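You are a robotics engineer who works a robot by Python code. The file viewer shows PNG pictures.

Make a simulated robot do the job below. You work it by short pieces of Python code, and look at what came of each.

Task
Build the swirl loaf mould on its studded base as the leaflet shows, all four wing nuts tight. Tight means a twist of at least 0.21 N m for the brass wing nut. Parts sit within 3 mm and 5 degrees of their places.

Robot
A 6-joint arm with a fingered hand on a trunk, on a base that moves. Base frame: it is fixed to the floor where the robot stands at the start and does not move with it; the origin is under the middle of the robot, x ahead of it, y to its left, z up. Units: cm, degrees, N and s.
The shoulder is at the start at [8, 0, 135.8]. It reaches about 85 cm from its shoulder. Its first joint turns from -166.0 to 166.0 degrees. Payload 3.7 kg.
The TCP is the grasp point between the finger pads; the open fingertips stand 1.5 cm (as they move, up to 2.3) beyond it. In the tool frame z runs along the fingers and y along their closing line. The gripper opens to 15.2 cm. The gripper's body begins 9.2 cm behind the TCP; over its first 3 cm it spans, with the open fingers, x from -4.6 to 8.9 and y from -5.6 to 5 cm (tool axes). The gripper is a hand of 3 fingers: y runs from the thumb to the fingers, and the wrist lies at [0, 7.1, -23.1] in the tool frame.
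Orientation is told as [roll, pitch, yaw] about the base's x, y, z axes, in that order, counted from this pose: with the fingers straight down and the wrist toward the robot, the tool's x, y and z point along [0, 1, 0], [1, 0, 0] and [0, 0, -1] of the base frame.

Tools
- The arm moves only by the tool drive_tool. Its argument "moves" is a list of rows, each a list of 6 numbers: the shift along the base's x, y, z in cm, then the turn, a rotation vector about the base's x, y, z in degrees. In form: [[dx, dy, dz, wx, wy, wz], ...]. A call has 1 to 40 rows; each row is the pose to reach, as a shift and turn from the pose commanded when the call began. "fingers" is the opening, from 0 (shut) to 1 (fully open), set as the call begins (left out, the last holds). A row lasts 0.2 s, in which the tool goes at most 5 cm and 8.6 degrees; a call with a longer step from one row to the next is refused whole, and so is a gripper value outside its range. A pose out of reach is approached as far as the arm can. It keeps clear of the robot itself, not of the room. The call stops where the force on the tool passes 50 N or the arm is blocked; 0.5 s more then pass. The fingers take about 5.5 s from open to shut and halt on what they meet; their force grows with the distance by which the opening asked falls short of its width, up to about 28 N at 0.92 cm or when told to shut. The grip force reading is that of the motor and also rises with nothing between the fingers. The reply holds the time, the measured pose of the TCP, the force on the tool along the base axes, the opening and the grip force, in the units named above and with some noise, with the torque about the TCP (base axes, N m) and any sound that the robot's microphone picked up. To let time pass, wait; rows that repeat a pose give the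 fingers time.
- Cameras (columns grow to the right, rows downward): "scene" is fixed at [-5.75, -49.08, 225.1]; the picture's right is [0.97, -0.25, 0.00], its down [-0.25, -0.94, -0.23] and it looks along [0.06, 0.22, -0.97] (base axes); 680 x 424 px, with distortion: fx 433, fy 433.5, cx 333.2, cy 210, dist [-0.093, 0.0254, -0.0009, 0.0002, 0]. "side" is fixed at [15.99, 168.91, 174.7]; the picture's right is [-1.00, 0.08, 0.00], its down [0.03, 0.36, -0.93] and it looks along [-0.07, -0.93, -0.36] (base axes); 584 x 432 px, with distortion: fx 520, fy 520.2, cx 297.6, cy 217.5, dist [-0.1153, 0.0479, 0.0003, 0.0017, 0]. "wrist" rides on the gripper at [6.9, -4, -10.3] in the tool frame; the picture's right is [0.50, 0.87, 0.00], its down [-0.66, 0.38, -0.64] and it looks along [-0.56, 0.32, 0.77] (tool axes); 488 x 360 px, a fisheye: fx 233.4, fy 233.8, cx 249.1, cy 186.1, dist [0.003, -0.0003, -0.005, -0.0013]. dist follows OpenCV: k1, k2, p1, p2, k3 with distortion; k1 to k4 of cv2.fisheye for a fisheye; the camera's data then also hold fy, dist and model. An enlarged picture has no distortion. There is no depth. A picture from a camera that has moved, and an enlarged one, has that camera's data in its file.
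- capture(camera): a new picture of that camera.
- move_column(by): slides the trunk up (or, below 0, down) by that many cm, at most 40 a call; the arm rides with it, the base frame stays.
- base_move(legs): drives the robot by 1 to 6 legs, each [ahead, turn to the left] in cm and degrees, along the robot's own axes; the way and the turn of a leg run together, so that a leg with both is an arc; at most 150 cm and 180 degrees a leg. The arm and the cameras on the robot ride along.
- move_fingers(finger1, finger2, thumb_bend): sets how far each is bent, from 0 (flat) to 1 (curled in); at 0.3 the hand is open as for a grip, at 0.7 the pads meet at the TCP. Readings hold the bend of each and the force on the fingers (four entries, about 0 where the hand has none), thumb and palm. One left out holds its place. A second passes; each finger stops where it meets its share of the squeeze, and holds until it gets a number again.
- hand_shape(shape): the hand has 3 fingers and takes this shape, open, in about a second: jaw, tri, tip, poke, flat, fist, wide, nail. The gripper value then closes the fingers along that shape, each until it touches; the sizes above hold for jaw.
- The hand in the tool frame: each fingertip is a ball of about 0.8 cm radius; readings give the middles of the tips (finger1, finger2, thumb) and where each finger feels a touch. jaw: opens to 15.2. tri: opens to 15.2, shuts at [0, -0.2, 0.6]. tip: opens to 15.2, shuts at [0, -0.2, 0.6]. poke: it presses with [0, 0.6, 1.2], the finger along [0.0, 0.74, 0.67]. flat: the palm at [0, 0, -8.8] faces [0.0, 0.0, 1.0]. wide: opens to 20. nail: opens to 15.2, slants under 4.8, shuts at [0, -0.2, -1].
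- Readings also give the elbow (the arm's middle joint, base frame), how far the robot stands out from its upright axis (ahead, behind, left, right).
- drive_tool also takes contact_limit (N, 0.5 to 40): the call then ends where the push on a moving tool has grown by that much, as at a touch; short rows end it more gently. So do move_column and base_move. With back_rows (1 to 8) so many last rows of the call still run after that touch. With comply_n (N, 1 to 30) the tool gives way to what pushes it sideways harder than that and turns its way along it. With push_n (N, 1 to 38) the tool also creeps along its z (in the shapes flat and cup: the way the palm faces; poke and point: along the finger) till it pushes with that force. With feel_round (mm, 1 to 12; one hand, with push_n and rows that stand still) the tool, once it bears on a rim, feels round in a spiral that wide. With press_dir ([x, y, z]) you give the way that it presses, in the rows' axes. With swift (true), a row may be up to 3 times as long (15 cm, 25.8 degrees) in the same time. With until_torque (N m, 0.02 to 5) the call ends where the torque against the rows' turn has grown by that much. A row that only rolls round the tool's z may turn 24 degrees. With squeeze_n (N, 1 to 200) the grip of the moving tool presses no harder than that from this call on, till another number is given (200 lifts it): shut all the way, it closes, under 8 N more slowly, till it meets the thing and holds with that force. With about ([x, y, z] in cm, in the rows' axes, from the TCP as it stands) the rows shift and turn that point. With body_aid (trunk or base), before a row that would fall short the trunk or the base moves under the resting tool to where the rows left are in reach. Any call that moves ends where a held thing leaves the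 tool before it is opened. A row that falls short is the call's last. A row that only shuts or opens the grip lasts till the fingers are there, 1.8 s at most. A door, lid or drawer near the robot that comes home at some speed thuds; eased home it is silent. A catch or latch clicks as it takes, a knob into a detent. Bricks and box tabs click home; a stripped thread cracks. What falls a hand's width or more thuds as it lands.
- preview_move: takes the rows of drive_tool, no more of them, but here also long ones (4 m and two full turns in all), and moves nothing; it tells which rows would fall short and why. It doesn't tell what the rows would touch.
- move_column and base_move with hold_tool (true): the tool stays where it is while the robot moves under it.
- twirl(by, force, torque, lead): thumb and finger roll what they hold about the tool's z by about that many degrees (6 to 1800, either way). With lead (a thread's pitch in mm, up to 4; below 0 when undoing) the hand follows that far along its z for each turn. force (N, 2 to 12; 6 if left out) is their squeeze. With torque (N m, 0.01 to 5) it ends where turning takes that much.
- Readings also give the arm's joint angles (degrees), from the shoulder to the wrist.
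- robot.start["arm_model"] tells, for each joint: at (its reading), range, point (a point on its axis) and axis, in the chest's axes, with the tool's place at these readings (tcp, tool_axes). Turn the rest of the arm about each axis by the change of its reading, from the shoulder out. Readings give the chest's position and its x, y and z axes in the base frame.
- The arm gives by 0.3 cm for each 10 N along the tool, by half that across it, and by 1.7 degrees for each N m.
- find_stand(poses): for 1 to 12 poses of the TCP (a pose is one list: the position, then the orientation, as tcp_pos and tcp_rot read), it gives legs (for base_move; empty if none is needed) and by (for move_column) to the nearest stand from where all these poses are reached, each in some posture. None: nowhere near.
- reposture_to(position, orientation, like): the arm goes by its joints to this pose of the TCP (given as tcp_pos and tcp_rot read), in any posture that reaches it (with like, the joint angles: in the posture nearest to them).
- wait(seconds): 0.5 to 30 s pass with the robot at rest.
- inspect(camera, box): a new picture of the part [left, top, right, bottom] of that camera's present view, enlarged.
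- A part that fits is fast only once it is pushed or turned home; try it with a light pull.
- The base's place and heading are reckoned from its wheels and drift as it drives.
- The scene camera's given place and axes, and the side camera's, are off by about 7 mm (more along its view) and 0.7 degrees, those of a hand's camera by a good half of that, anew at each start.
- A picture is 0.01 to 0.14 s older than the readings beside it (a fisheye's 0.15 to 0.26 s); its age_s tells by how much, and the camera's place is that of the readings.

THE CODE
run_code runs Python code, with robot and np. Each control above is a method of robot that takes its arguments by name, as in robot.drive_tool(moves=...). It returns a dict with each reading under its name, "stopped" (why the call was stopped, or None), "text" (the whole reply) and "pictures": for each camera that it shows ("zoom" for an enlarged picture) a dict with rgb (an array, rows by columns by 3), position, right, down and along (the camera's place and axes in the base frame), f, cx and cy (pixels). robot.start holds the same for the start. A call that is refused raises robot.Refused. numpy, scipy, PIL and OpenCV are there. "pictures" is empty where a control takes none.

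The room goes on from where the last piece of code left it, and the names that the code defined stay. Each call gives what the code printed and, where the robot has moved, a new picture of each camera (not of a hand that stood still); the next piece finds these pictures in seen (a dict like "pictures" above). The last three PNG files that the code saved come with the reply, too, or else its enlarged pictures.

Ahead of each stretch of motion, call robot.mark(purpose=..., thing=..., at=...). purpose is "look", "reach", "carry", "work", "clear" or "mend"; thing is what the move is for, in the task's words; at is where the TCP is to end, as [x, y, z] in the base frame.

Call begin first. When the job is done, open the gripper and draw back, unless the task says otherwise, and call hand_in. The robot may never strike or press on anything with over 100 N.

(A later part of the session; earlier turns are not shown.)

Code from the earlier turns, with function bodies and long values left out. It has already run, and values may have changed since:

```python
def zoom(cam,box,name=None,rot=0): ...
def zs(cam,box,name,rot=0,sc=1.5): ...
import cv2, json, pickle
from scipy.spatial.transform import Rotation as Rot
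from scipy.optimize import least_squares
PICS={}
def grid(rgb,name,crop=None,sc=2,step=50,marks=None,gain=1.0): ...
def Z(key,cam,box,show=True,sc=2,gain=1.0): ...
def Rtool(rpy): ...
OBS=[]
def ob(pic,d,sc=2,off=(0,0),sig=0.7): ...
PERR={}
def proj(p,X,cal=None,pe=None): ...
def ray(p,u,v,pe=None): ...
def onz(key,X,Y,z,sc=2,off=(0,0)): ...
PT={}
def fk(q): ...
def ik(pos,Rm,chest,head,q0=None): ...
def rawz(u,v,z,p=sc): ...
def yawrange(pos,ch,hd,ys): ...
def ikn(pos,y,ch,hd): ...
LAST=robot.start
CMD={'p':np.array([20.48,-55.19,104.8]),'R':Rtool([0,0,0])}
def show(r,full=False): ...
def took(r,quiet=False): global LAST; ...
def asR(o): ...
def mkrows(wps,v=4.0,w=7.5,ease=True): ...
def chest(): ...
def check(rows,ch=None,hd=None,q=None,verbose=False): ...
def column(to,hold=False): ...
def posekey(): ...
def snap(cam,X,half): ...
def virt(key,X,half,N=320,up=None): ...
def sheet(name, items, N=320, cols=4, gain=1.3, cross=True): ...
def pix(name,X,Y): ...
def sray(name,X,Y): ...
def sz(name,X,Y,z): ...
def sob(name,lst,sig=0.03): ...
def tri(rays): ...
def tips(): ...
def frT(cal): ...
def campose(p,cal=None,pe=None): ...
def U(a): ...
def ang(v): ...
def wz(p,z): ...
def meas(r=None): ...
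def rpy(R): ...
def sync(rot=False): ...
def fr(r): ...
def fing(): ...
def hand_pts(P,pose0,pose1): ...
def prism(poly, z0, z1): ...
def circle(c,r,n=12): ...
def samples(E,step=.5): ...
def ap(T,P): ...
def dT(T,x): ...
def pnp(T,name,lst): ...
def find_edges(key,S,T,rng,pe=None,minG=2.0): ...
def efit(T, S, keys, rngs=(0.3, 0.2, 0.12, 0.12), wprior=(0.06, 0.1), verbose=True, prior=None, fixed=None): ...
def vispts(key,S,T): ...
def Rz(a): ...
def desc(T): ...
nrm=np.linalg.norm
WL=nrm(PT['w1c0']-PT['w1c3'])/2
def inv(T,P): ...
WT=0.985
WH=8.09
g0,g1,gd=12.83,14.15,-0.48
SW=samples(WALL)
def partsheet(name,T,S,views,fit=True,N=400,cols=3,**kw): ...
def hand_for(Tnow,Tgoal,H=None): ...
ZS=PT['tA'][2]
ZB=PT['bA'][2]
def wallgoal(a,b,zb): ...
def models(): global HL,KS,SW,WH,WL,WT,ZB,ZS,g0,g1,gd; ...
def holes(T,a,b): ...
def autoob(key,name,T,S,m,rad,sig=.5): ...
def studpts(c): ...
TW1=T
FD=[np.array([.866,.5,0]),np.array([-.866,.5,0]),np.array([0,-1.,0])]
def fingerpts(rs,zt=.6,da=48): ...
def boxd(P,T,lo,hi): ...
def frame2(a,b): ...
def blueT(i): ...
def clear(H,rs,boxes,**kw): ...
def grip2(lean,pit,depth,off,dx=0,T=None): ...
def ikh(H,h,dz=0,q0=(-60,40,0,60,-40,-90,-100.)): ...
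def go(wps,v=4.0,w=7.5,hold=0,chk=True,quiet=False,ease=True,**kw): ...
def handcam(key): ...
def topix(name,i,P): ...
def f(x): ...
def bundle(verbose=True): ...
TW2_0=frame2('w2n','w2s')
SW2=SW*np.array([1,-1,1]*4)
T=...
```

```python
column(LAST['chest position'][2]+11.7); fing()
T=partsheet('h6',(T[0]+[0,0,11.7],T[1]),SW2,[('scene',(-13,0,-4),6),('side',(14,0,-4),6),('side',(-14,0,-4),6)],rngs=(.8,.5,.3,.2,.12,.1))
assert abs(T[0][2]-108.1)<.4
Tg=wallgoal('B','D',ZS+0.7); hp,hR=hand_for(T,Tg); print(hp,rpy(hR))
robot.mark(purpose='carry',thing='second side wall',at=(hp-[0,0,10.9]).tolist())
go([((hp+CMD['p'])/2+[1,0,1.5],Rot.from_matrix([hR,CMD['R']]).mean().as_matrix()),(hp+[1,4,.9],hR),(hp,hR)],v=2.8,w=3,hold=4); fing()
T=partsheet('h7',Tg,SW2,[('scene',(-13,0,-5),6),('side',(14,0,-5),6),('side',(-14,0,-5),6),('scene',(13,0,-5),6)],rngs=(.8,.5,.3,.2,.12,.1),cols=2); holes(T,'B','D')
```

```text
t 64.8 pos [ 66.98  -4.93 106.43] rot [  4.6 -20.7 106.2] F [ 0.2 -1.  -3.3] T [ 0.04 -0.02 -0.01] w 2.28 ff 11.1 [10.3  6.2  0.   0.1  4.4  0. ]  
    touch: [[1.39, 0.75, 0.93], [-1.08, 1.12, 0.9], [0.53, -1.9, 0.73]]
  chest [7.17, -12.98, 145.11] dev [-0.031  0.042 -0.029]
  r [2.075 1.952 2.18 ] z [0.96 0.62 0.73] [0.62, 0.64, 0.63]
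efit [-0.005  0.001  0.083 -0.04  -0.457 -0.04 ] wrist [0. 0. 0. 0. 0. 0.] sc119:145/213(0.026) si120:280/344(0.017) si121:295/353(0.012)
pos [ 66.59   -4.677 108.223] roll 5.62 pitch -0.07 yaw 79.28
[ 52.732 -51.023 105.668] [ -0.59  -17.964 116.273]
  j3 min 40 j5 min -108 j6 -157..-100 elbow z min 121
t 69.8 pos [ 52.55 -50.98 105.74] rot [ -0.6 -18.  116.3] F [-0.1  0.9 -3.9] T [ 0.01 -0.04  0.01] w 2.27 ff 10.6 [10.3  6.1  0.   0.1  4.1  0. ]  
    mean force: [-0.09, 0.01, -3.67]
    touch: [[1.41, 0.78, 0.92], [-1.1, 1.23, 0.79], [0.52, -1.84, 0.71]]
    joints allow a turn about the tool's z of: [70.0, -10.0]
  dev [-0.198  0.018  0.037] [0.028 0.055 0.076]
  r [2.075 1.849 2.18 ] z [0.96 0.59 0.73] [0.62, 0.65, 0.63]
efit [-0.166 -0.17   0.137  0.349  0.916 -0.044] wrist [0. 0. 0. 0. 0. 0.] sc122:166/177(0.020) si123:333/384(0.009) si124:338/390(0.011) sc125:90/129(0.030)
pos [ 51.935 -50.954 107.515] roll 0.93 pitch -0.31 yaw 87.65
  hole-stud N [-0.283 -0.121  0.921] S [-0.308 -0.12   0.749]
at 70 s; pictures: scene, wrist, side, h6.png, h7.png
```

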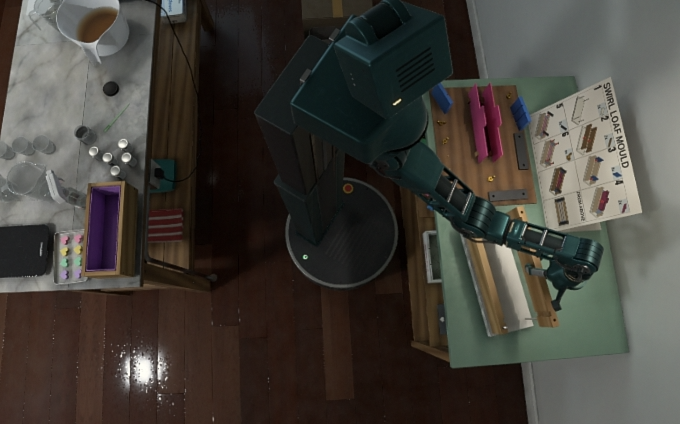

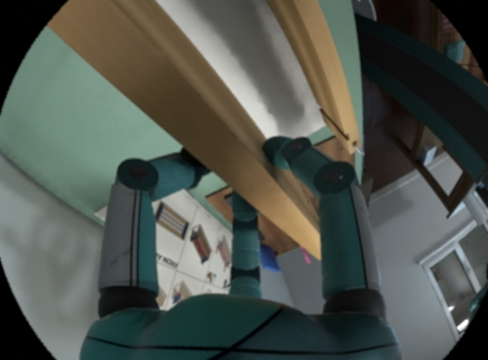

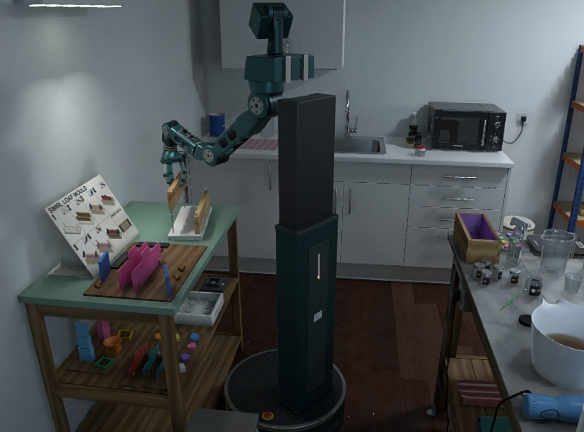

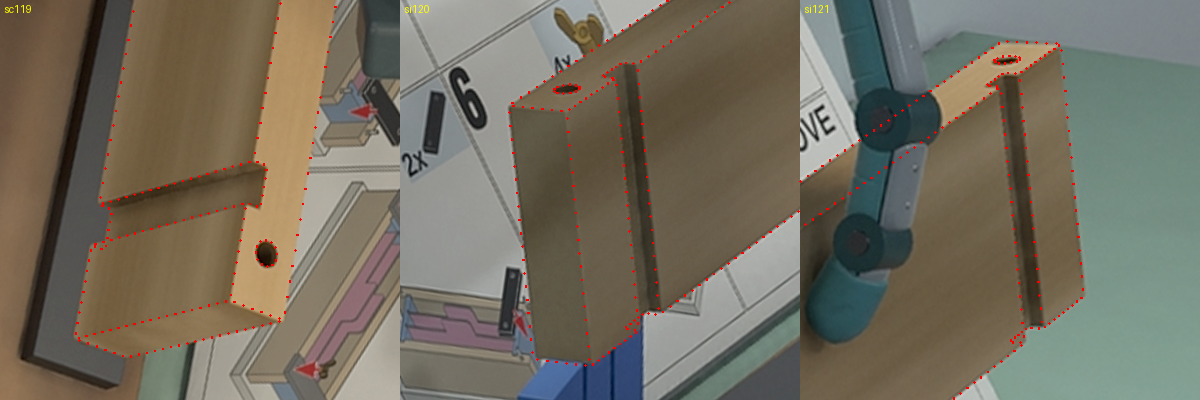

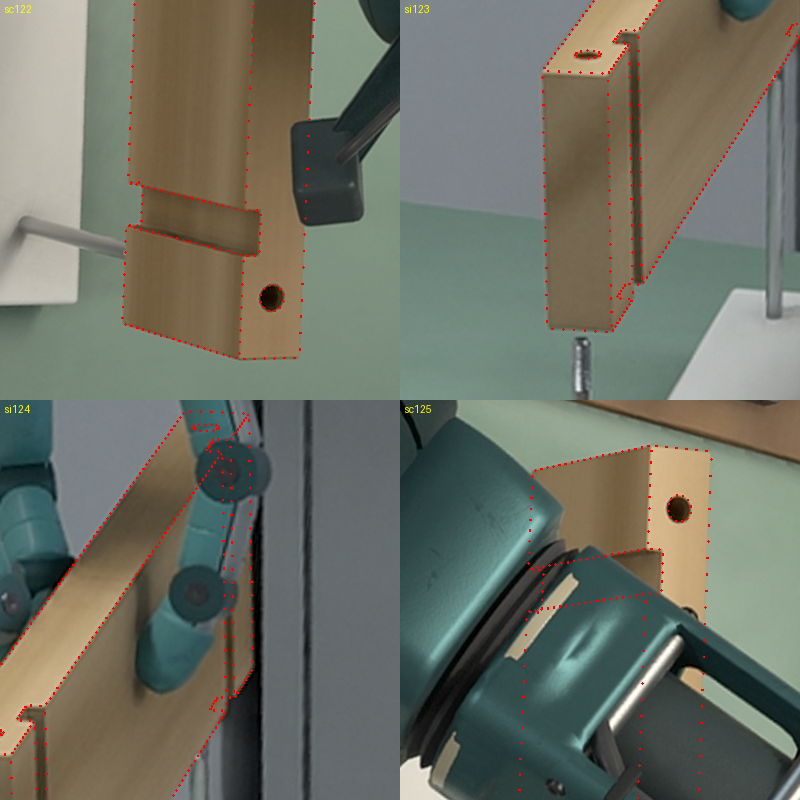

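```python
Tg=wallgoal('B','D',ZS+0.25); hp,hR=hand_for(T,Tg)
go([(hp,hR)],v=.4,w=1,hold=3)
T=partsheet('h7',Tg,SW2,[('scene',(-13,0,-5),6),('side',(14,0,-5),6),('side',(-14,0,-5),6),('scene',(13,0,-5),6)],rngs=(.4,.3,.2,.12,.1),cols=4,N=300); holes(T,'B','D')
sheet('h9',[(n,c,PT[n],1.5) for n,c in [('bD','scene'),('kD','scene'),('bB','side'),('tB','side')]])
```

```text
j3 min 69 j5 min -92 j6 -157..-157 elbow z min 122
t 70.9 pos [ 52.89 -50.82 105.01] rot [ -1.4 -17.4 116.6] F [-0.7 -0.6 -4.2] T [-0.01 -0.03  0.02] w 2.27 ff 10.6 [10.2  6.2  0.   0.   4.2  0. ]  
    mean force: [0.14, -0.18, -3.45]
    touch: [[1.36, 0.86, 0.88], [-1.04, 1.21, 0.81], [0.46, -1.92, 0.75]]
    joints allow a turn about the tool's z of: [70.0, -10.0]
  dev [-0.063  0.016 -0.064] [ 0.185 -0.052  0.077]
efit [ 0.086 -0.005 -0.049  0.125 -0.064 -0.052] wrist [0. 0. 0. 0. 0. 0.] sc126:158/176(0.020) si127:324/369(0.008) si128:327/374(0.011) sc129:84/124(0.030)
pos [ 52.187 -50.789 106.878] roll -0.06 pitch -0.13 yaw 87.65
  hole-stud N [0.109 0.012 0.233] S [0.081 0.013 0.16 ]
at 71 s; pictures: scene, wrist, side, h7.png, h9.png
```

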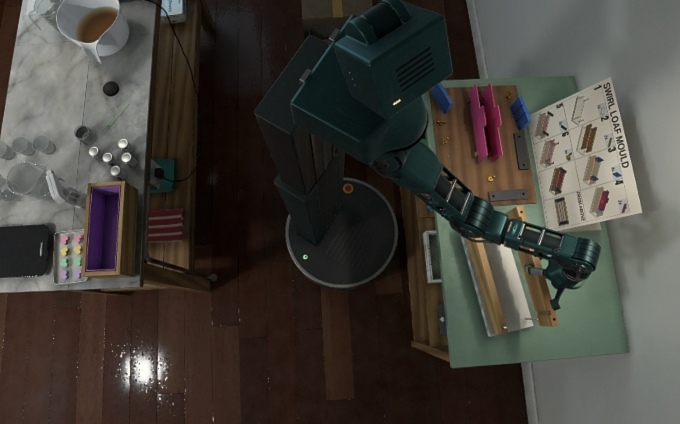

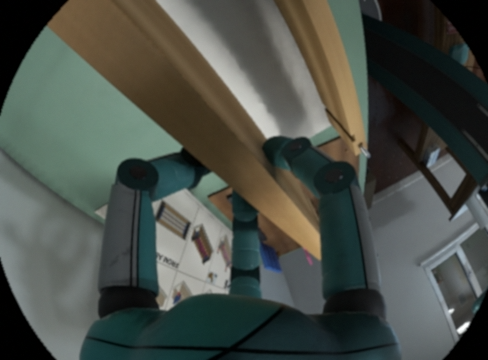

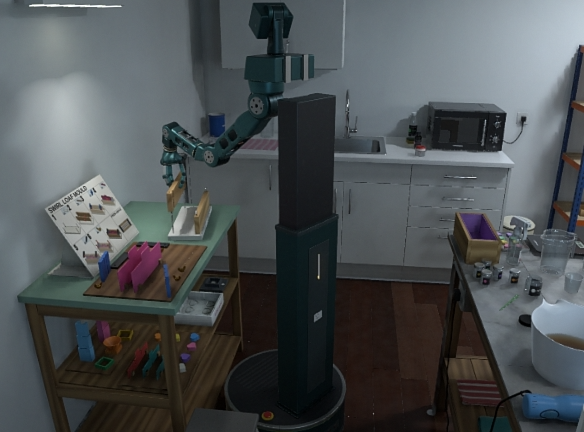

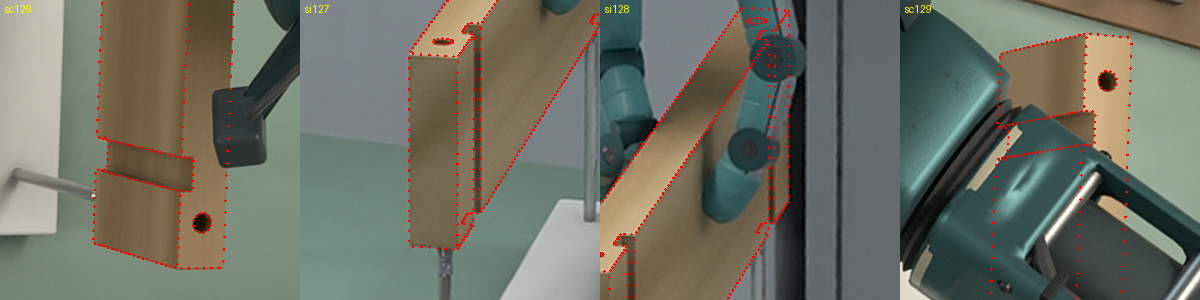

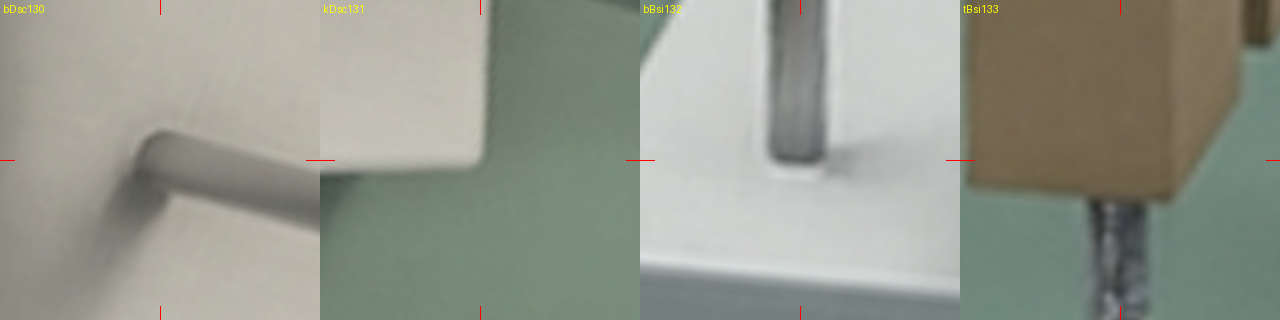

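```python
Tg=wallgoal('B','D',ZS+0.05); hp,hR=hand_for(T,Tg)
go([(hp,hR),(hp-[0,0,1.3],hR)],v=.3,w=.3,contact_limit=3)
if not LAST['stopped']: go([(hp-[0,0,ZS-ZB-.5],hR)],v=1.0,w=1,contact_limit=5)
if not LAST['stopped']: go([(hp-[0,0,ZS-ZB+.25],hR)],v=.25,w=1,hold=2,contact_limit=5)
Tg=wallgoal('B','D',ZS+0.05+LAST['tcp_pos'][2]-hp[2])
T=partsheet('h7',Tg,SW2,[('scene',(-13,0,-5),6),('side',(14,0,-5),6),('side',(-14,0,-5),6),('scene',(13,0,-5),6)],rngs=(.4,.3,.2,.12,.1),cols=4,N=300); holes(T,'B','D'); print(ZS-ZB)
```

```text
j3 min 68 j5 min -91 j6 -157..-156 elbow z min 122
t 72.5 pos [ 52.87 -50.8  103.69] rot [ -1.1 -17.1 117. ] F [ 0.2  0.5 -4.5] T [ 0.01  0.   -0.04] w 2.27 ff 10.1 [10.1  6.3  0.   0.   3.9  0. ]  
    touch: [[1.51, 0.83, 0.91], [-1.1, 1.2, 0.75], [0.68, -1.86, 0.73]]
    joints allow a turn about the tool's z of: [60.0, -10.0]
  dev [0.002 0.045 0.051] [-0.099  0.008  0.467]
  j3 min 52 j5 min -88 j6 -156..-154 elbow z min 121
t 76.4 pos [ 52.78 -50.75  95.29] rot [ -0.9 -17.  117. ] F [-0.5 -1.3 -3.8] T [-0.01 -0.03 -0.01] w 2.27 ff 10.1 [10.5  6.8  0.   0.   3.5  0. ]  
    touch: [[1.36, 0.77, 0.91], [-1.09, 1.2, 0.91], [0.57, -1.88, 0.72]]
    joints allow a turn about the tool's z of: [40.0, -10.0]
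  dev [-0.023  0.121  0.048] [-0.227  0.1    0.507]
  j3 min 50 j5 min -71 j6 -154..-154 elbow z min 121
t 77.8 pos [ 53.05 -50.78  94.72] rot [ -1.1 -17.  117. ] F [ 0.  -0.8 -2.8] T [-0.03 -0.03 -0.02] w 2.03 ff 12.3 [12.2  7.3  0.1  0.1  5.1  0.1] STOP stopped in row 5: the force on the tool changed by as much as was asked; the commanded pose now lies on the row's line, as far along as the tool got
    mean force: [0.19, -0.27, 0.76]
    touch: [[1.53, 0.87, 1.03], [-0.84, 1.02, 0.94], [0.55, -1.36, 0.63]]
    joints allow a turn about the tool's z of: [40.0, -10.0]
    stopped in row 5: the force on the tool changed by as much as was asked; the commanded pose now lies on the row's line, as far along as the tool got
  dev [0.161 0.104 0.239] [-0.176 -0.01   0.517]
  synced
efit [-0.091  0.104  0.011 -0.175 -0.708 -0.15 ] wrist [0. 0. 0. 0. 0. 0.] sc134:156/177(0.015) si135:300/372(0.014) si136:309/371(0.012) sc137:74/125(0.030)
pos [ 52.011 -50.68   96.515] roll -0.71 pitch 0.15 yaw 87.55
  hole-stud N [  0.049   0.077 -10.202] S [ -0.032   0.08  -10.129]
10.197344131519614
at 78 s; pictures: scene, wrist, side, h7.png
```

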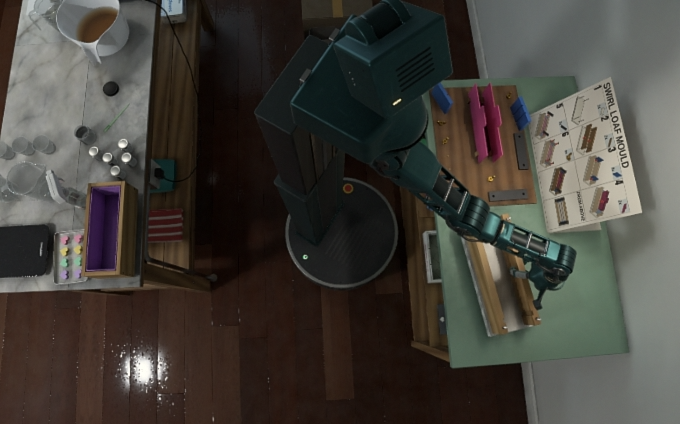

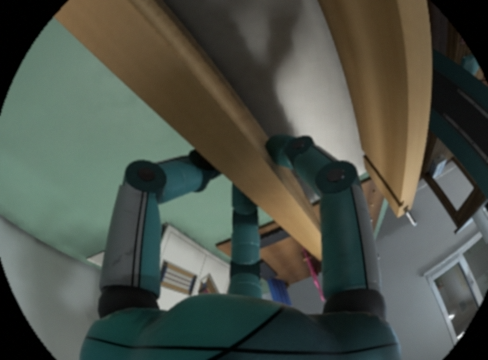

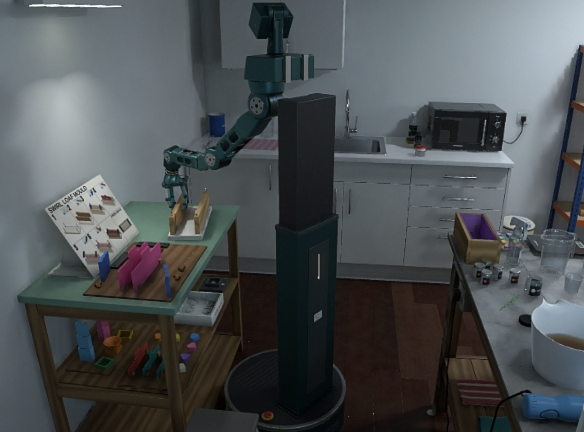

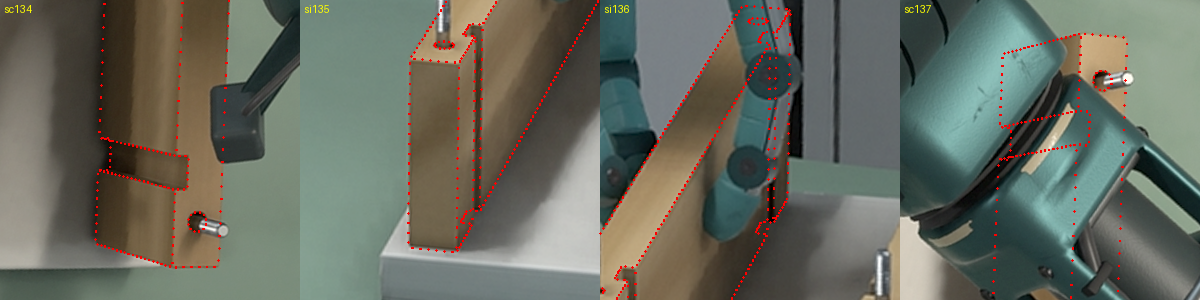

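```python
TW2=T
robot.mark(purpose='clear',thing='second side wall',at=(CMD['p']+[0,0,7]).tolist())
go([(CMD['p'],None)],fingers=fr(3.2),hold=1); fing()
TE1=blueT(1); a=ang(TE1[1][:,0]); print(desc(TE1))
ge=TE1[0]+0.6*U(a+90)-[0,0,.7]
p0=CMD['p'].copy(); R_=CMD['R'].copy()
robot.mark(purpose='reach',thing='first blue end plate',at=ge.tolist())
go([(p0+[0,0,4],R_),(p0+[0,6,8],Rtool([0,-8,122])),((52,-18,103),155),(ge+[0,-1,5.5],a+88),(ge+[0,0,3],a+90)],hold=3,fingers=fr(2.9))
sheet('h8',[(n,'wrist',PT[n],2.5) for n in ['e1c0','e1c1','e1c2','e1c3','n1','n2','trNW','p1n']])
```

```text
t 80.1 pos [ 52.93 -50.8   94.64] rot [ -1.1 -17.  116.9] F [ 0.7  0.1 -0.7] T [0.02 0.   0.  ] w 4.8 ff 0.0 [0.  0.  0.  0.1 0.  0.1]  
    mean force: [-0.04, -0.03, 0.03]
    joints allow a turn about the tool's z of: [30.0, -10.0]
  dev [-0.08  -0.008 -0.036] [-0.19   0.001  0.482]
  r [3.302 3.175 3.21 ] z [0.63 0.6  0.58] [0.57, 0.57, 0.57]
pos [48.07  11.389 94.686] roll 0.00 pitch 0.00 yaw 102.65
  j3 min 55 j5 min -93 j6 -157..-149 elbow z min 112
t 84.8 pos [47.44 11.1  96.84] rot [   0.2    0.3 -166.8] F [ 0.3 -0.4 -0.1] T [-0.03  0.01  0.04] w 4.09 ff 0.0 [0.  0.  0.  0.  0.1 0. ]  
    mean force: [0.28, 0.02, -0.09]
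    joints allow a turn about the tool's z of: [80.0, -20.0]
  dev [-0.095 -0.115 -0.133] [-0.17  -0.222  0.534]
at 85 s; pictures: scene, wrist, side, h8.png
```

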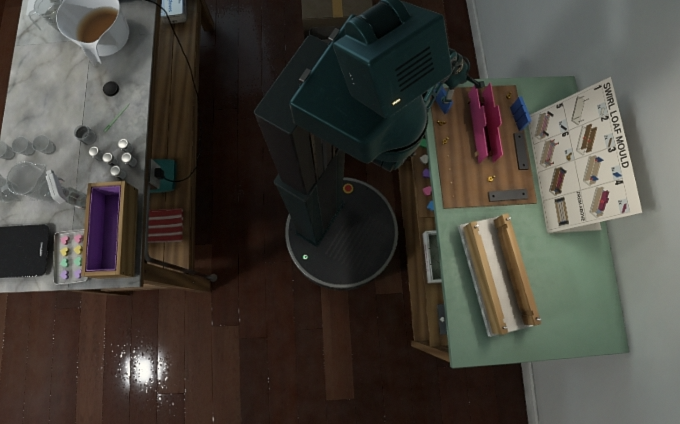

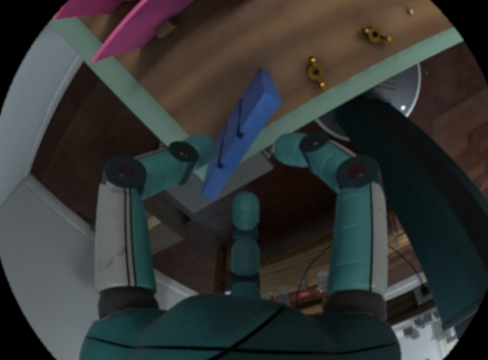

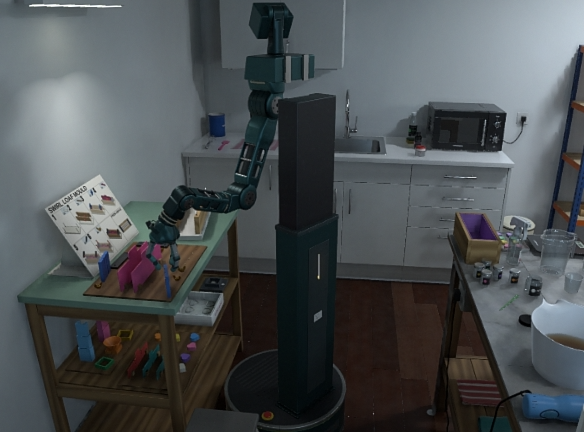

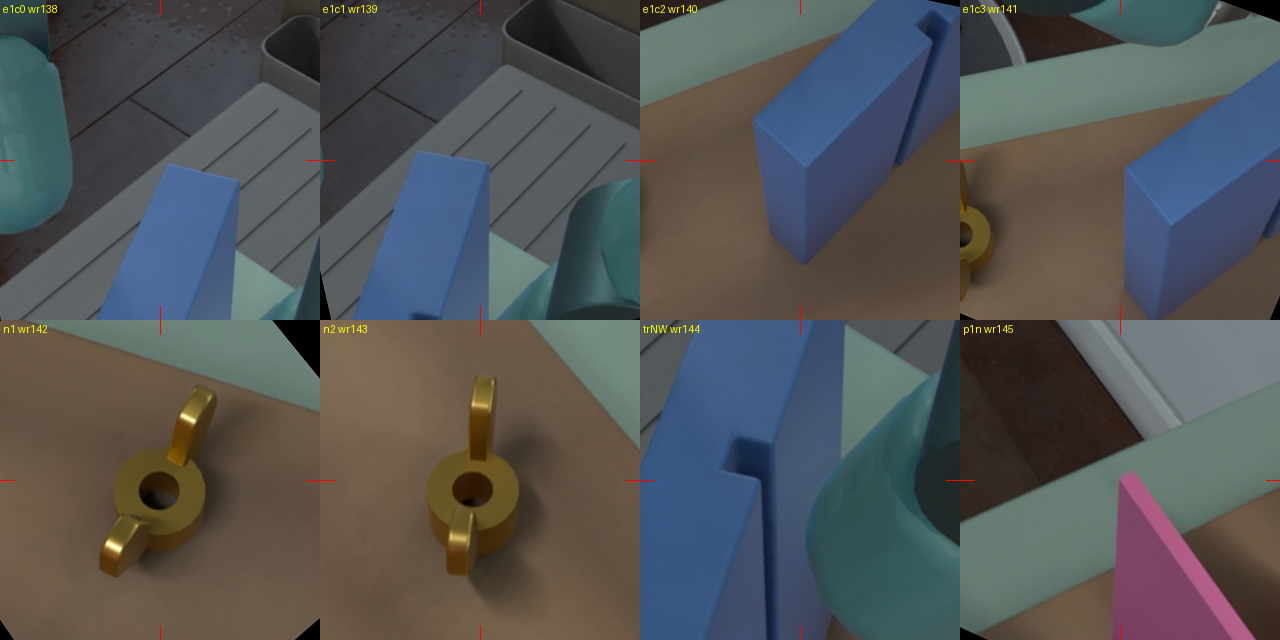

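```python
sob('h8',[('e1c0',168,164),('e1c1',489,163),('e1c2',807,168),('e1c3',1125,170),('n1',159,490.5),('n2',472.5,489.5),('p1n',1128,474)])
bundle(); models()
TE1=blueT(1); print(desc(TE1),inv(TE1,[PT['e1c%d'%i] for i in range(4)]))
zt=TE1[0][2]
print(inv(TE1,[sz('h8',*u,zt) for u in [(932,43),(916,27),(933,11),(949,27),(760,479),(723,470),(738,436),(775,444)]]))
TW1=partsheet('h6',TW1,SW,[('scene',(-13,0,-2),6),('side',(14,0,-4),6),('scene',(13,0,-2),6)],rngs=(.3,.2,.12,.1)); holes(TW1,'A','C')
TW2=partsheet('h7',TW2,SW2,[('scene',(-13,0,-2),6),('side',(14,0,-4),6),('scene',(13,0,-2),6)],rngs=(.3,.2,.12,.1)); holes(TW2,'B','D')
sheet('h9',[(n,'scene',PT[n],2) for n in ['tA','tB','tC','tD','n4','r2a','r2b','n3']])
```

```text
cost 45.593547098682066 299 AC 30.684482059269225
scene [ 0.288 -0.08  -0.098  0.086 -0.243 -0.215] [0.175 0.188 0.197 0.066 0.074 0.098]
side [ 0.273 -0.366 -1.236 -0.237 -0.048 -0.13 ] [0.38  0.192 0.354 0.042 0.093 0.064]
wrist [ 0.279 -0.019 -1.028 -0.204 -0.165  0.049] [0.035 0.078 0.094 0.072 0.077 0.074]
fr [-0.162  0.011  0.012 -0.001  0.007 -0.19 ] [0.095 0.107 0.029 0.028 0.03  0.104]
P0 [ 0.033 -0.002  0.028 -0.03  -0.014 -0.014]
P21.40 [ 0.166  0.036 -0.029 -0.04  -0.069  0.028]
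P24.20 [-0.012 -0.191  0.182 -0.177  0.07   0.081]
P34.10 [ 0.004  0.004  0.017 -0.003 -0.01   0.005]
P38.40 [-0.016  0.066 -0.078  0.005  0.023  0.09 ]
P5.30 [-0.089  0.025  0.284 -0.023  0.132 -0.508]
P55.10 [ 0.026 -0.07  -0.005 -0.051  0.021 -0.059]
P84.80 [-0.054 -0.005  0.006 -0.015  0.032 -0.01 ]
pos [48.149 11.419 94.697] roll 0.00 pitch 0.00 yaw 102.67 [[ 4.641  0.578 -0.002]
 [ 4.632 -0.578  0.004]
 [-4.629 -0.583  0.001]
 [-4.643  0.583 -0.003]]
[[-1.667 -0.588  0.   ]
 [-1.632 -0.209  0.   ]
 [-1.219 -0.219  0.   ]
 [-1.257 -0.6    0.   ]
 [ 1.177 -0.566  0.   ]
 [ 1.187 -0.187  0.   ]
 [ 1.621 -0.213  0.   ]
 [ 1.622 -0.594  0.   ]]
efit [ 0.    -0.149  0.056  0.179 -0.057  0.087] wrist [0. 0. 0. 0. 0. 0.] sc146:132/140(0.006) si147:158/215(0.019) sc148:137/138(0.008)
pos [ 41.638 -50.432  96.437] roll -0.13 pitch -0.16 yaw 87.70
  hole-stud N [ -0.072  -0.074 -10.21 ] S [ -0.048  -0.075 -10.294]
efit [0.057 0.016 0.024 0.151 0.368 0.116] wrist [0. 0. 0. 0. 0. 0.] sc149:164/185(0.011) si150:81/181(0.045) sc151:172/186(0.010)
pos [ 52.067 -50.665  96.539] roll -0.34 pitch 0.01 yaw 87.67
  hole-stud N [ -0.022   0.096 -10.154] S [ -0.016   0.096 -10.154]
at 85 s; pictures: h6.png, h7.png, h9.png
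```

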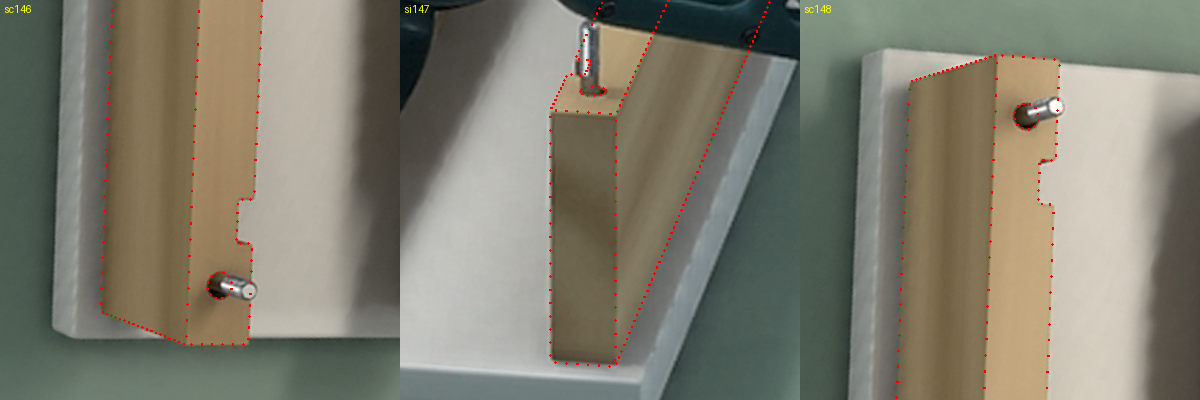

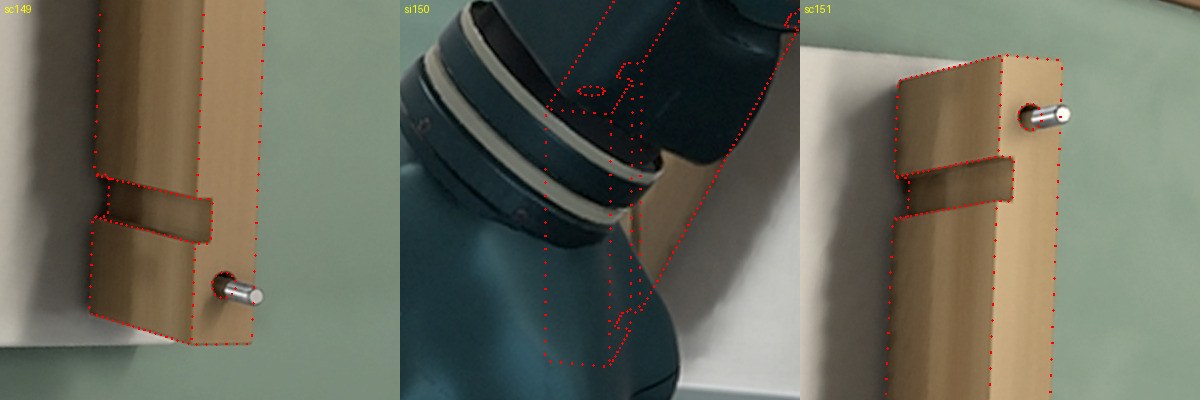

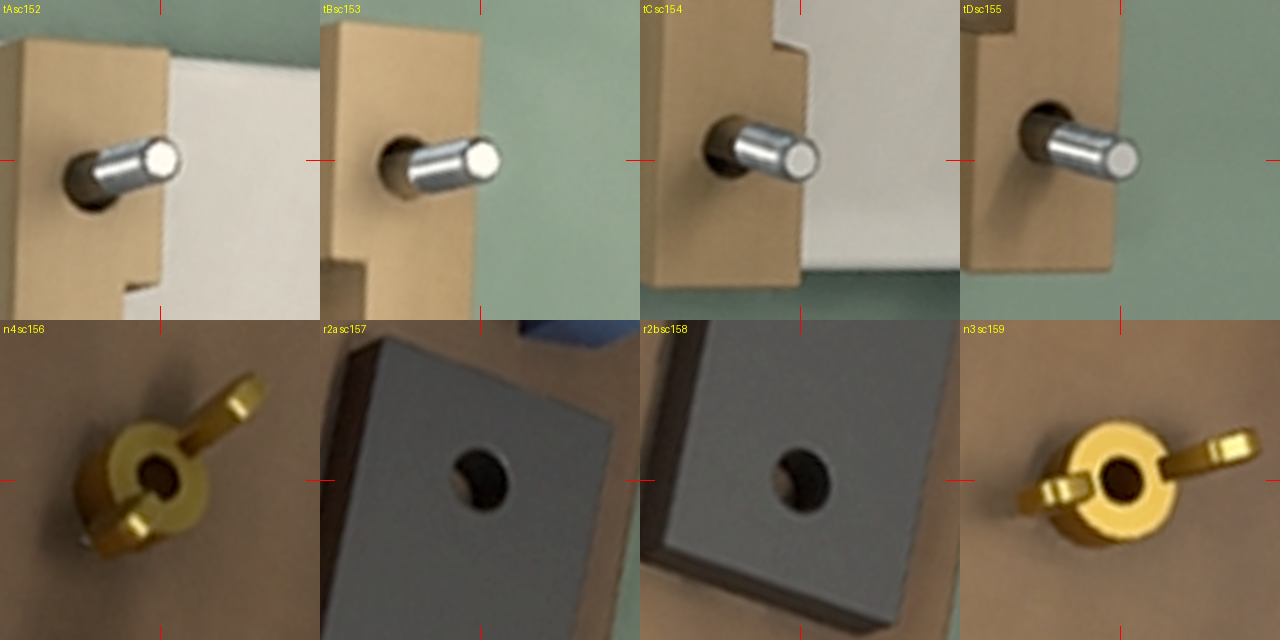

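```python
EL,ET,EH=4.636,.58,WH
def bluemodel():
    a,b,d=1.2,1.635,-.21
    S=samples(prism([(-EL,-ET),(-b,-ET),(-b,d),(-a,d),(-a,-ET),(a,-ET),(a,d),(b,d),(b,-ET),(EL,-ET),(EL,ET),(-EL,ET)],-EH,0),.35)
    ing=(abs(S[:,0])>a-.01)&(abs(S[:,0])<b+.01)&(S[:,1]<0)&(S[:,2]<-.01); S[ing,6:]=[0,-1,0,0,-1,0]; return S
SE=bluemodel()
ZW=ZB+WH
TW1=(wz(TW1[0],ZW),Rz(87.70)); TW2=(wz(TW2[0],ZW),Rz(87.67))
def bluegoal(end,zb):
    s=1 if end=='N' else -1
    a=ap(TW1,(s*(g0+g1)/2,gd,0)); b=ap(TW2,(s*(g0+g1)/2,-gd,0))
    return (wz((a+b)/2,zb+EH),Rz(ang(s*(b-a))))
print(desc(bluegoal('N',ZB)),desc(bluegoal('S',ZB)),nrm(ap(TW1,(13,gd,0))-ap(TW2,(13,-gd,0))))
a=ang(TE1[1][:,0]); ge=TE1[0]+0.55*U(a+90)-[0,0,.65]
H=handcam('wr141'); hp,hR=hand_for(H,(ge,Rtool([0,0,a+90])))
go([(hp,hR)],v=1.5,hold=1); print(meas()[0]-ge)
go([(CMD['p'],None)],fingers=0,squeeze_n=10,hold=2); fing()
T=partsheet('h7',TE1,SE,[('scene',(0,0,-4),6),('side',(0,0,-3),6),('wrist',(0,0,-3),7)],rngs=(.8,.5,.3,.2,.12,.1))
```

```text
pos [ 47.395 -37.126  96.49 ] roll 0.00 pitch 0.00 yaw -1.17 pos [ 46.31  -63.971  96.49 ] roll 0.00 pitch 0.00 yaw 178.83 9.482556242958873
  j3 min 87 j5 min -74 j6 -147..-146 elbow z min 114
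t 85.7 pos [47.73 11.36 94.01] rot [   0.    -0.1 -167.1] F [ 0.8 -0.4 -0.2] T [ 0.01 -0.04 -0.02] w 4.09 ff 0.2 [0.  0.  0.  0.1 0.  0. ]  
    joints allow a turn about the tool's z of: [100.0, -20.0]
  dev [ 0.03  -0.035 -0.088] [-0.16  -0.095  0.651]
[0.072 0.097 0.01 ]
t 88.2 pos [47.54 11.4  94.02] rot [  -0.1   -0.1 -167.1] F [ 0.2 -0.3  0.5] T [-0.03 -0.01  0.01] w 1.19 ff 10.0 [ 6.9  6.1  0.1  0.  13.   0.1]  
    mean force: [-0.15, 0.04, 0.15]
    touch: [[0.84, -0.07, 0.74], [-0.87, 0.0, 0.68], [0.04, -1.28, 0.71]]
    joints allow a turn about the tool's z of: [100.0, -20.0]
  dev [-0.054 -0.039 -0.059] [-0.04  -0.134  0.669]
  r [0.982 1.032 1.83 ] z [0.49 0.36 0.67] [0.7, 0.7, 0.66]
efit [ 0.341  0.123  0.052 -1.048  5.01   1.233] wrist [-0.023  0.147  0.021  0.098  0.021 -0.067] sc160:115/144(0.015) si161:119/129(0.017) wr162:251/273(0.011)
pos [48.49  11.541 94.749] roll 5.12 pitch -0.13 yaw 103.90
at 88 s; pictures: scene, wrist, side, h7.png
```

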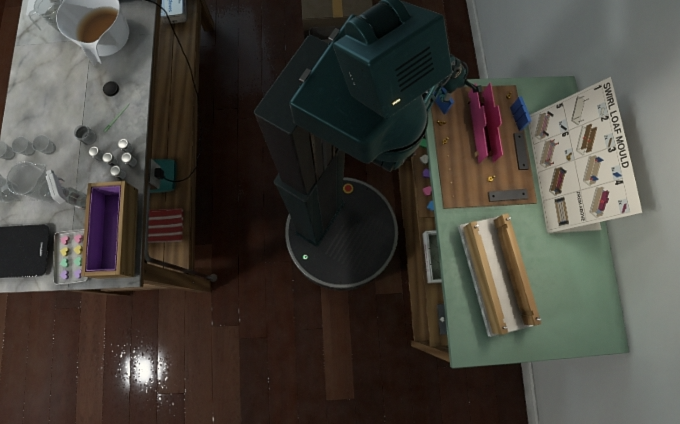

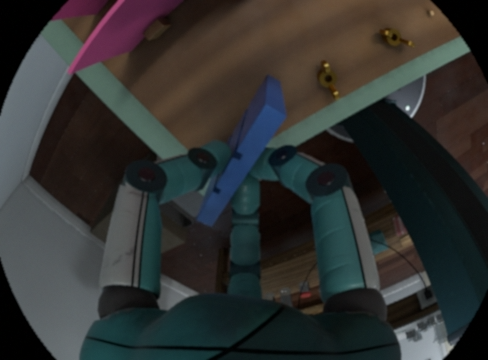

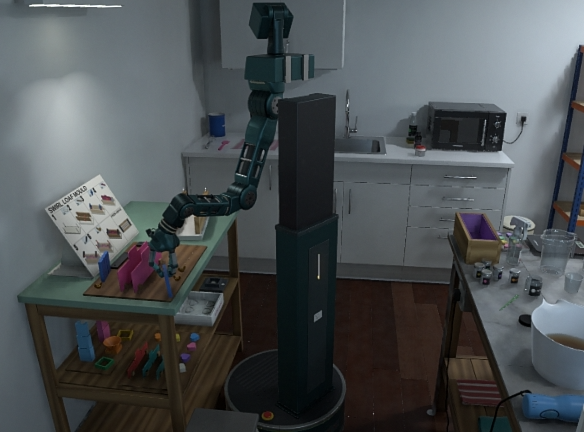

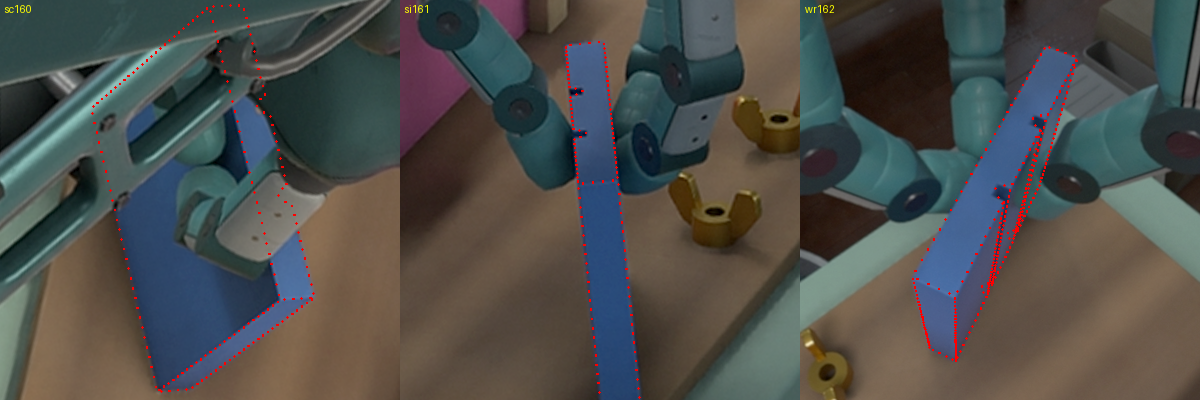

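```python
robot.mark(purpose='carry',thing='first blue end plate',at=[47.4,-36.5,95.8])
column(147.6); fing()
T=partsheet('h7',(T[0]+[0,0,2.4],T[1]),SE,[('side',(0,0,-3),6),('wrist',(0,0,-3),7)],rngs=(.8,.5,.3,.2,.12,.1),wprior=(.2,.2))
Tg=bluegoal('N',ZW+.7); hp,hR=hand_for(T,Tg); print(hp,rpy(hR))
p0=CMD['p'].copy()
wps=[(p0+[1,-6,5],183),((51,-19,106),140),(hp+[.6,7,2.3],Rot.from_euler('z',22,degrees=True).as_matrix()@hR),(hp,hR)]
check(mkrows(wps,3.5,7))
```

```text
t 89.2 pos [47.73 11.38 96.56] rot [  -0.1   -0.1 -167.1] F [ 0.2  0.3 -0.9] T [-0.03  0.01  0.02] w 1.39 ff 10.3 [ 7.6  5.7  0.   0.1 13.2  0. ]  
    touch: [[0.83, -0.06, 0.71], [-1.01, -0.09, 0.6], [0.04, -1.35, 0.63]]
  chest [7.17, -12.95, 147.51] dev [ 0.075 -0.05  -0.086]
  r [0.982 1.032 1.83 ] z [0.49 0.36 0.67] [0.7, 0.7, 0.66]
efit [ 0.045 -0.003  0.137  0.367 -0.772  0.207] wrist [ 0.097  0.05  -0.019 -0.036 -0.037 -0.05 ] si163:106/130(0.021) wr164:256/276(0.009)
pos [48.535 11.539 97.286] roll 4.28 pitch -0.30 yaw 104.11
[ 47.518 -36.298 104.542] [-0.062  4.101 86.902]
  j3 min 91 j5 min -106 j6 -148..-121 elbow z min 115
at 89 s; pictures: scene, wrist, side, h7.png
```

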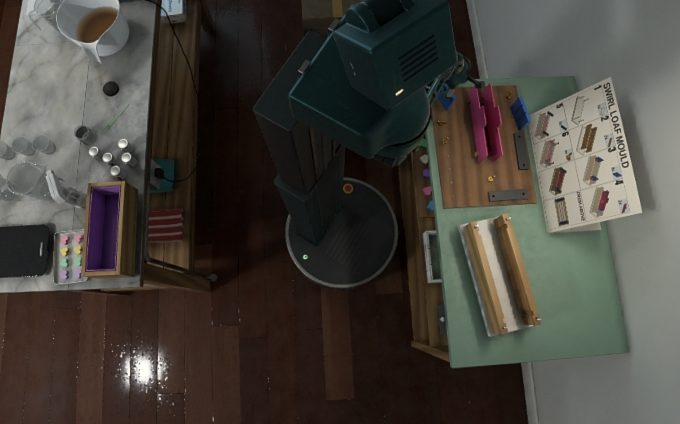

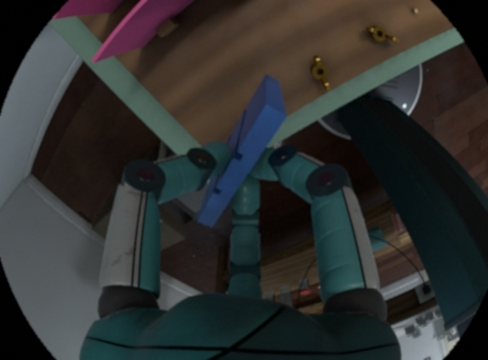

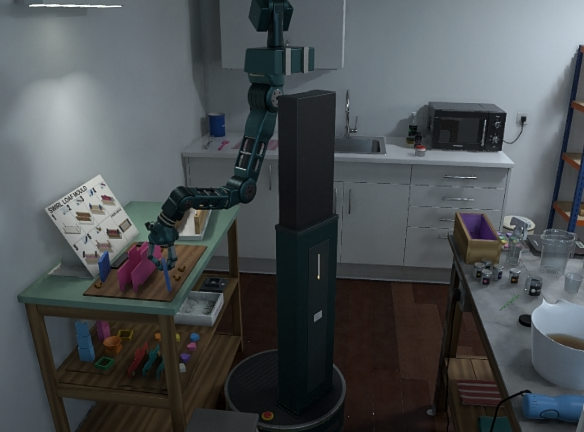

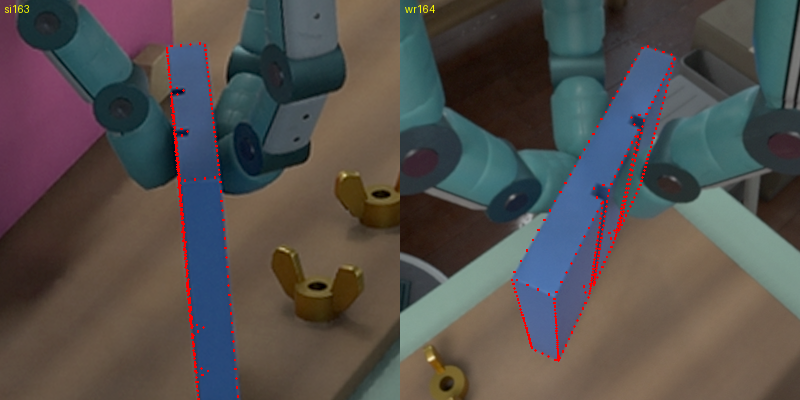

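```python
def wallboxes(T,sg):
    def b(lo,hi):
        lo=np.array(lo,float)*[1,sg,1];hi=np.array(hi,float)*[1,sg,1]; return (T,np.minimum(lo,hi),np.maximum(lo,hi))
    return [b((-WL,gd,-WH),(WL,WT,0)),b((-WL,-WT,-WH),(-g1,gd,0)),b((-g0,-WT,-WH),(g0,gd,0)),b((g1,-WT,-WH),(WL,gd,0))]
def blueboxes(T): return [(T,np.array(lo,float),np.array(hi,float)) for lo,hi in [((-EL,-.21,-EH),(EL,ET,0)),((-EL,-ET,-EH),(-1.635,0,0)),((-1.2,-ET,-EH),(1.2,0,0)),((1.635,-ET,-EH),(EL,0,0))]]
OCC={'fixed':[],'part':None,'sph':None}
def robotspheres():
    H=meas(); S=[]
    for d,t in zip(FD,np.array(LAST['fingertips'])):
        r=np.hypot(*t[:2]); J=[t,d*(r+1.55)+[0,0,t[2]-1.4],d*(min(r+3.1,.72*r+3.6))+[0,0,-4.1],d*3.9+[0,0,-8.9]]
        for a,b in zip(J[:-1],J[1:]): S+=[np.r_[ap(H,a+(b-a)*u),1.15] for u in np.linspace(0,1,7)]
    c,h=chest(); P=fk(np.array(LAST['joint angles']))[2]@Rz(h).T+c
    B=[np.r_[ap(H,(0,0,-12.5)),5.2],np.r_[ap(H,(0,3,-18)),4.5],np.r_[ap(H,(7.5,-4.3,-11.5)),1.9],np.r_[ap(H,(5,-3,-12.5)),1.5]]
    for a,b in ((P[5],P[3]),(P[3],P[1])): B+=[np.r_[a+(b-a)*u,5] for u in np.linspace(0,1,12)]
    return np.array(S),np.array(B)
def occluded(P,o,cam,T):
    V=o-P; D=nrm(V,axis=1); V=V/D[:,None]; hid=np.zeros(len(P),bool)
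    for Tb,lo,hi in OCC['fixed']+(OCC['part'](T) if OCC['part'] else []):
        q=inv(Tb,P); v=V@Tb[1]; v=np.where(abs(v)<1e-9,1e-9,v); t1=(lo+.03-q)/v; t2=(hi-.03-q)/v
        ta=np.minimum(t1,t2).max(1); tb=np.maximum(t1,t2).min(1); hid|=(tb>ta)&(tb>.15)&(ta<D)
    S=OCC['sph'][0] if cam=='wrist' else np.vstack(OCC['sph'])
    W=S[None,:,:3]-P[:,None]; t=np.einsum('ijk,ik->ij',W,V); d2=(W**2).sum(2)-t*t
    hid|=((t>0)&(t<D[:,None])&(d2<S[None,:,3]**2)).any(1)
    return hid
def toworld(S,T): return np.c_[ap(T,S[:,:3]),S[:,3:6]@T[1].T,S[:,6:9]@T[1].T,S[:,9:]@T[1].T]
I3=(np.zeros(3),np.eye(3))
def efit(T,S,keys,rngs=(.3,.2,.12,.12),wprior=(.25,.3),verbose=True,prior=None,fixed=None):
    T0=T; x=np.zeros(12); OCC['sph']=robotspheres()
    for rng in rngs:
        Tc=dT(T0,x); pe=x[6:].copy(); data=[]
        for k in keys:
            w=PICS[k]['cam']=='wrist'; o=campose(PICS[k],None,pe if w else None)[0]
            for S_,T_,fx in [(S,Tc,False)]+([(fixed,I3,True)] if (fixed is not None and w) else []):
                S_=S_[~occluded(ap(T_,S_[:,:3]),o,PICS[k]['cam'],Tc)]
                f=find_edges(k,S_,T_,rng,pe if w else None,minG=1.0 if w else 2.0) if len(S_) else []
                if f: data.append((k,w,fx,S_[[a[0] for a in f],:3],np.array([a[2] for a in f]),f[0][3]))
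        def parts(x):
            T1=dT(T0,x); r=[]; Rw=cv2.Rodrigues(np.radians(x[9:]-pe[3:]))[0]
            for k,w,fx,M,n,o in data:
                P=M if fx else ap(T1,M)
                r.append(np.sum((P-o-(x[6:9]-pe[:3]))*(n@Rw.T),1) if w else np.sum((P-o)*n,1))
            return r
        pr=np.r_[prior if prior is not None else [3,3,3,10,10,10],[wprior[0]/3]*3,[wprior[1]/3]*3]
        sg=max(.025,rng/5)
        def res(x):
            r=np.concatenate(parts(x))/sg; return np.r_[np.sign(r)*np.sqrt(np.log1p(r*r)),x/pr]
        x=least_squares(res,x).x
    if verbose:
        print('efit',x[:6],'wrist',x[6:],' '.join('%s%s:%d/%d(%.3f)'%(d[0],'f' if d[2] else '',(abs(r)<.04).sum(),len(r),np.median(abs(r))) for d,r in zip(data,parts(x))))
    for k in keys:
        if PICS[k]['cam']=='wrist' and not any(PICS[o[0]].get('pose')==PICS[k]['pose'] for o in OBS): PERR[PICS[k]['pose']]=x[6:].copy()
    return dT(T0,x)
def vispts(key,S,T,Tp=None):
    o,R=campose(PICS[key]); P=ap(T,S[:,:3]); V=o-P
    return P[((np.sum(S[:,6:9]@T[1].T*V,1)>0)|(np.sum(S[:,9:12]@T[1].T*V,1)>0))&~occluded(P,o,PICS[key]['cam'],Tp or T)]
def partsheet(name,T,S,views,fit=True,N=400,cols=3,gain=1.3,**kw):
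    global KEYS
    KEYS=keys=[c if c in PICS else snap(c,ap(T,m),h) for c,m,h in views]
    if fit: T=efit(T,S,keys,**kw)
    fx=kw.get('fixed')
    sheet(name,[('',k,ap(T,v[1]),v[2],np.vstack([vispts(k,S,T),[[0,0,0]]]+([vispts(k,fx,I3,T)] if fx is not None else []))) for k,v in zip(keys,views)],N=N,cols=cols,cross=False,gain=gain)
    print(desc(T)); return T
FIX=np.vstack([toworld(SW,TW1),toworld(SW2,TW2)])
OCC['fixed']=wallboxes(TW1,1)+wallboxes(TW2,-1); OCC['part']=blueboxes
go(wps,v=3.5,w=7,hold=4); fing()
def blueerr(T,Tg): print('  bottom ends',[(ap(T,(s*EL,0,-EH))-ap(Tg,(s*EL,0,-EH))).round(3).tolist() for s in (-1,1)],'top',T[0]-Tg[0])
BV=[('scene',(0,0,-6),6),('side',(0,0,-5),7),('wrist',(0,0,-5),8)]
T=partsheet('h7',Tg,SE,BV,rngs=(.6,.4,.3,.2,.12,.1),fixed=FIX,N=500); blueerr(T,Tg)
```

```text
j3 min 91 j5 min -106 j6 -148..-121 elbow z min 115
t 94.1 pos [ 47.53 -36.36 104.32] rot [ 0.2  4.4 87.2] F [ 0.2  0.2 -0.6] T [ 0.04 -0.01  0.01] w 1.35 ff 10.0 [ 7.5  6.   0.   0.  13.5  0. ]  
    mean force: [0.04, 0.12, -0.73]
    touch: [[0.91, -0.13, 0.7], [-0.99, -0.11, 0.57], [0.04, -1.32, 0.64]]
    joints allow a turn about the tool's z of: [10.0, -50.0]
  dev [ 0.072 -0.093 -0.202] [-0.216  0.217  0.301]
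  r [0.998 1.089 1.83 ] z [0.58 0.47 0.67] [0.7, 0.69, 0.66]
efit [ 0.107 -0.081 -0.045 -0.165  0.977 -0.461] wrist [-0.046  0.147  0.131 -0.145  0.007 -0.114] sc165:69/72(0.008) si166:113/146(0.014) wr167:225/239(0.008) wr167f:206/231(0.010)
pos [ 47.503 -37.206 105.201] roll -0.19 pitch 0.97 yaw -1.63
  bottom ends [[-0.028, -0.066, 0.034], [-0.032, -0.141, -0.123]] top [ 0.107 -0.081 -0.045]
at 94 s; pictures: scene, wrist, side, h7.png
```

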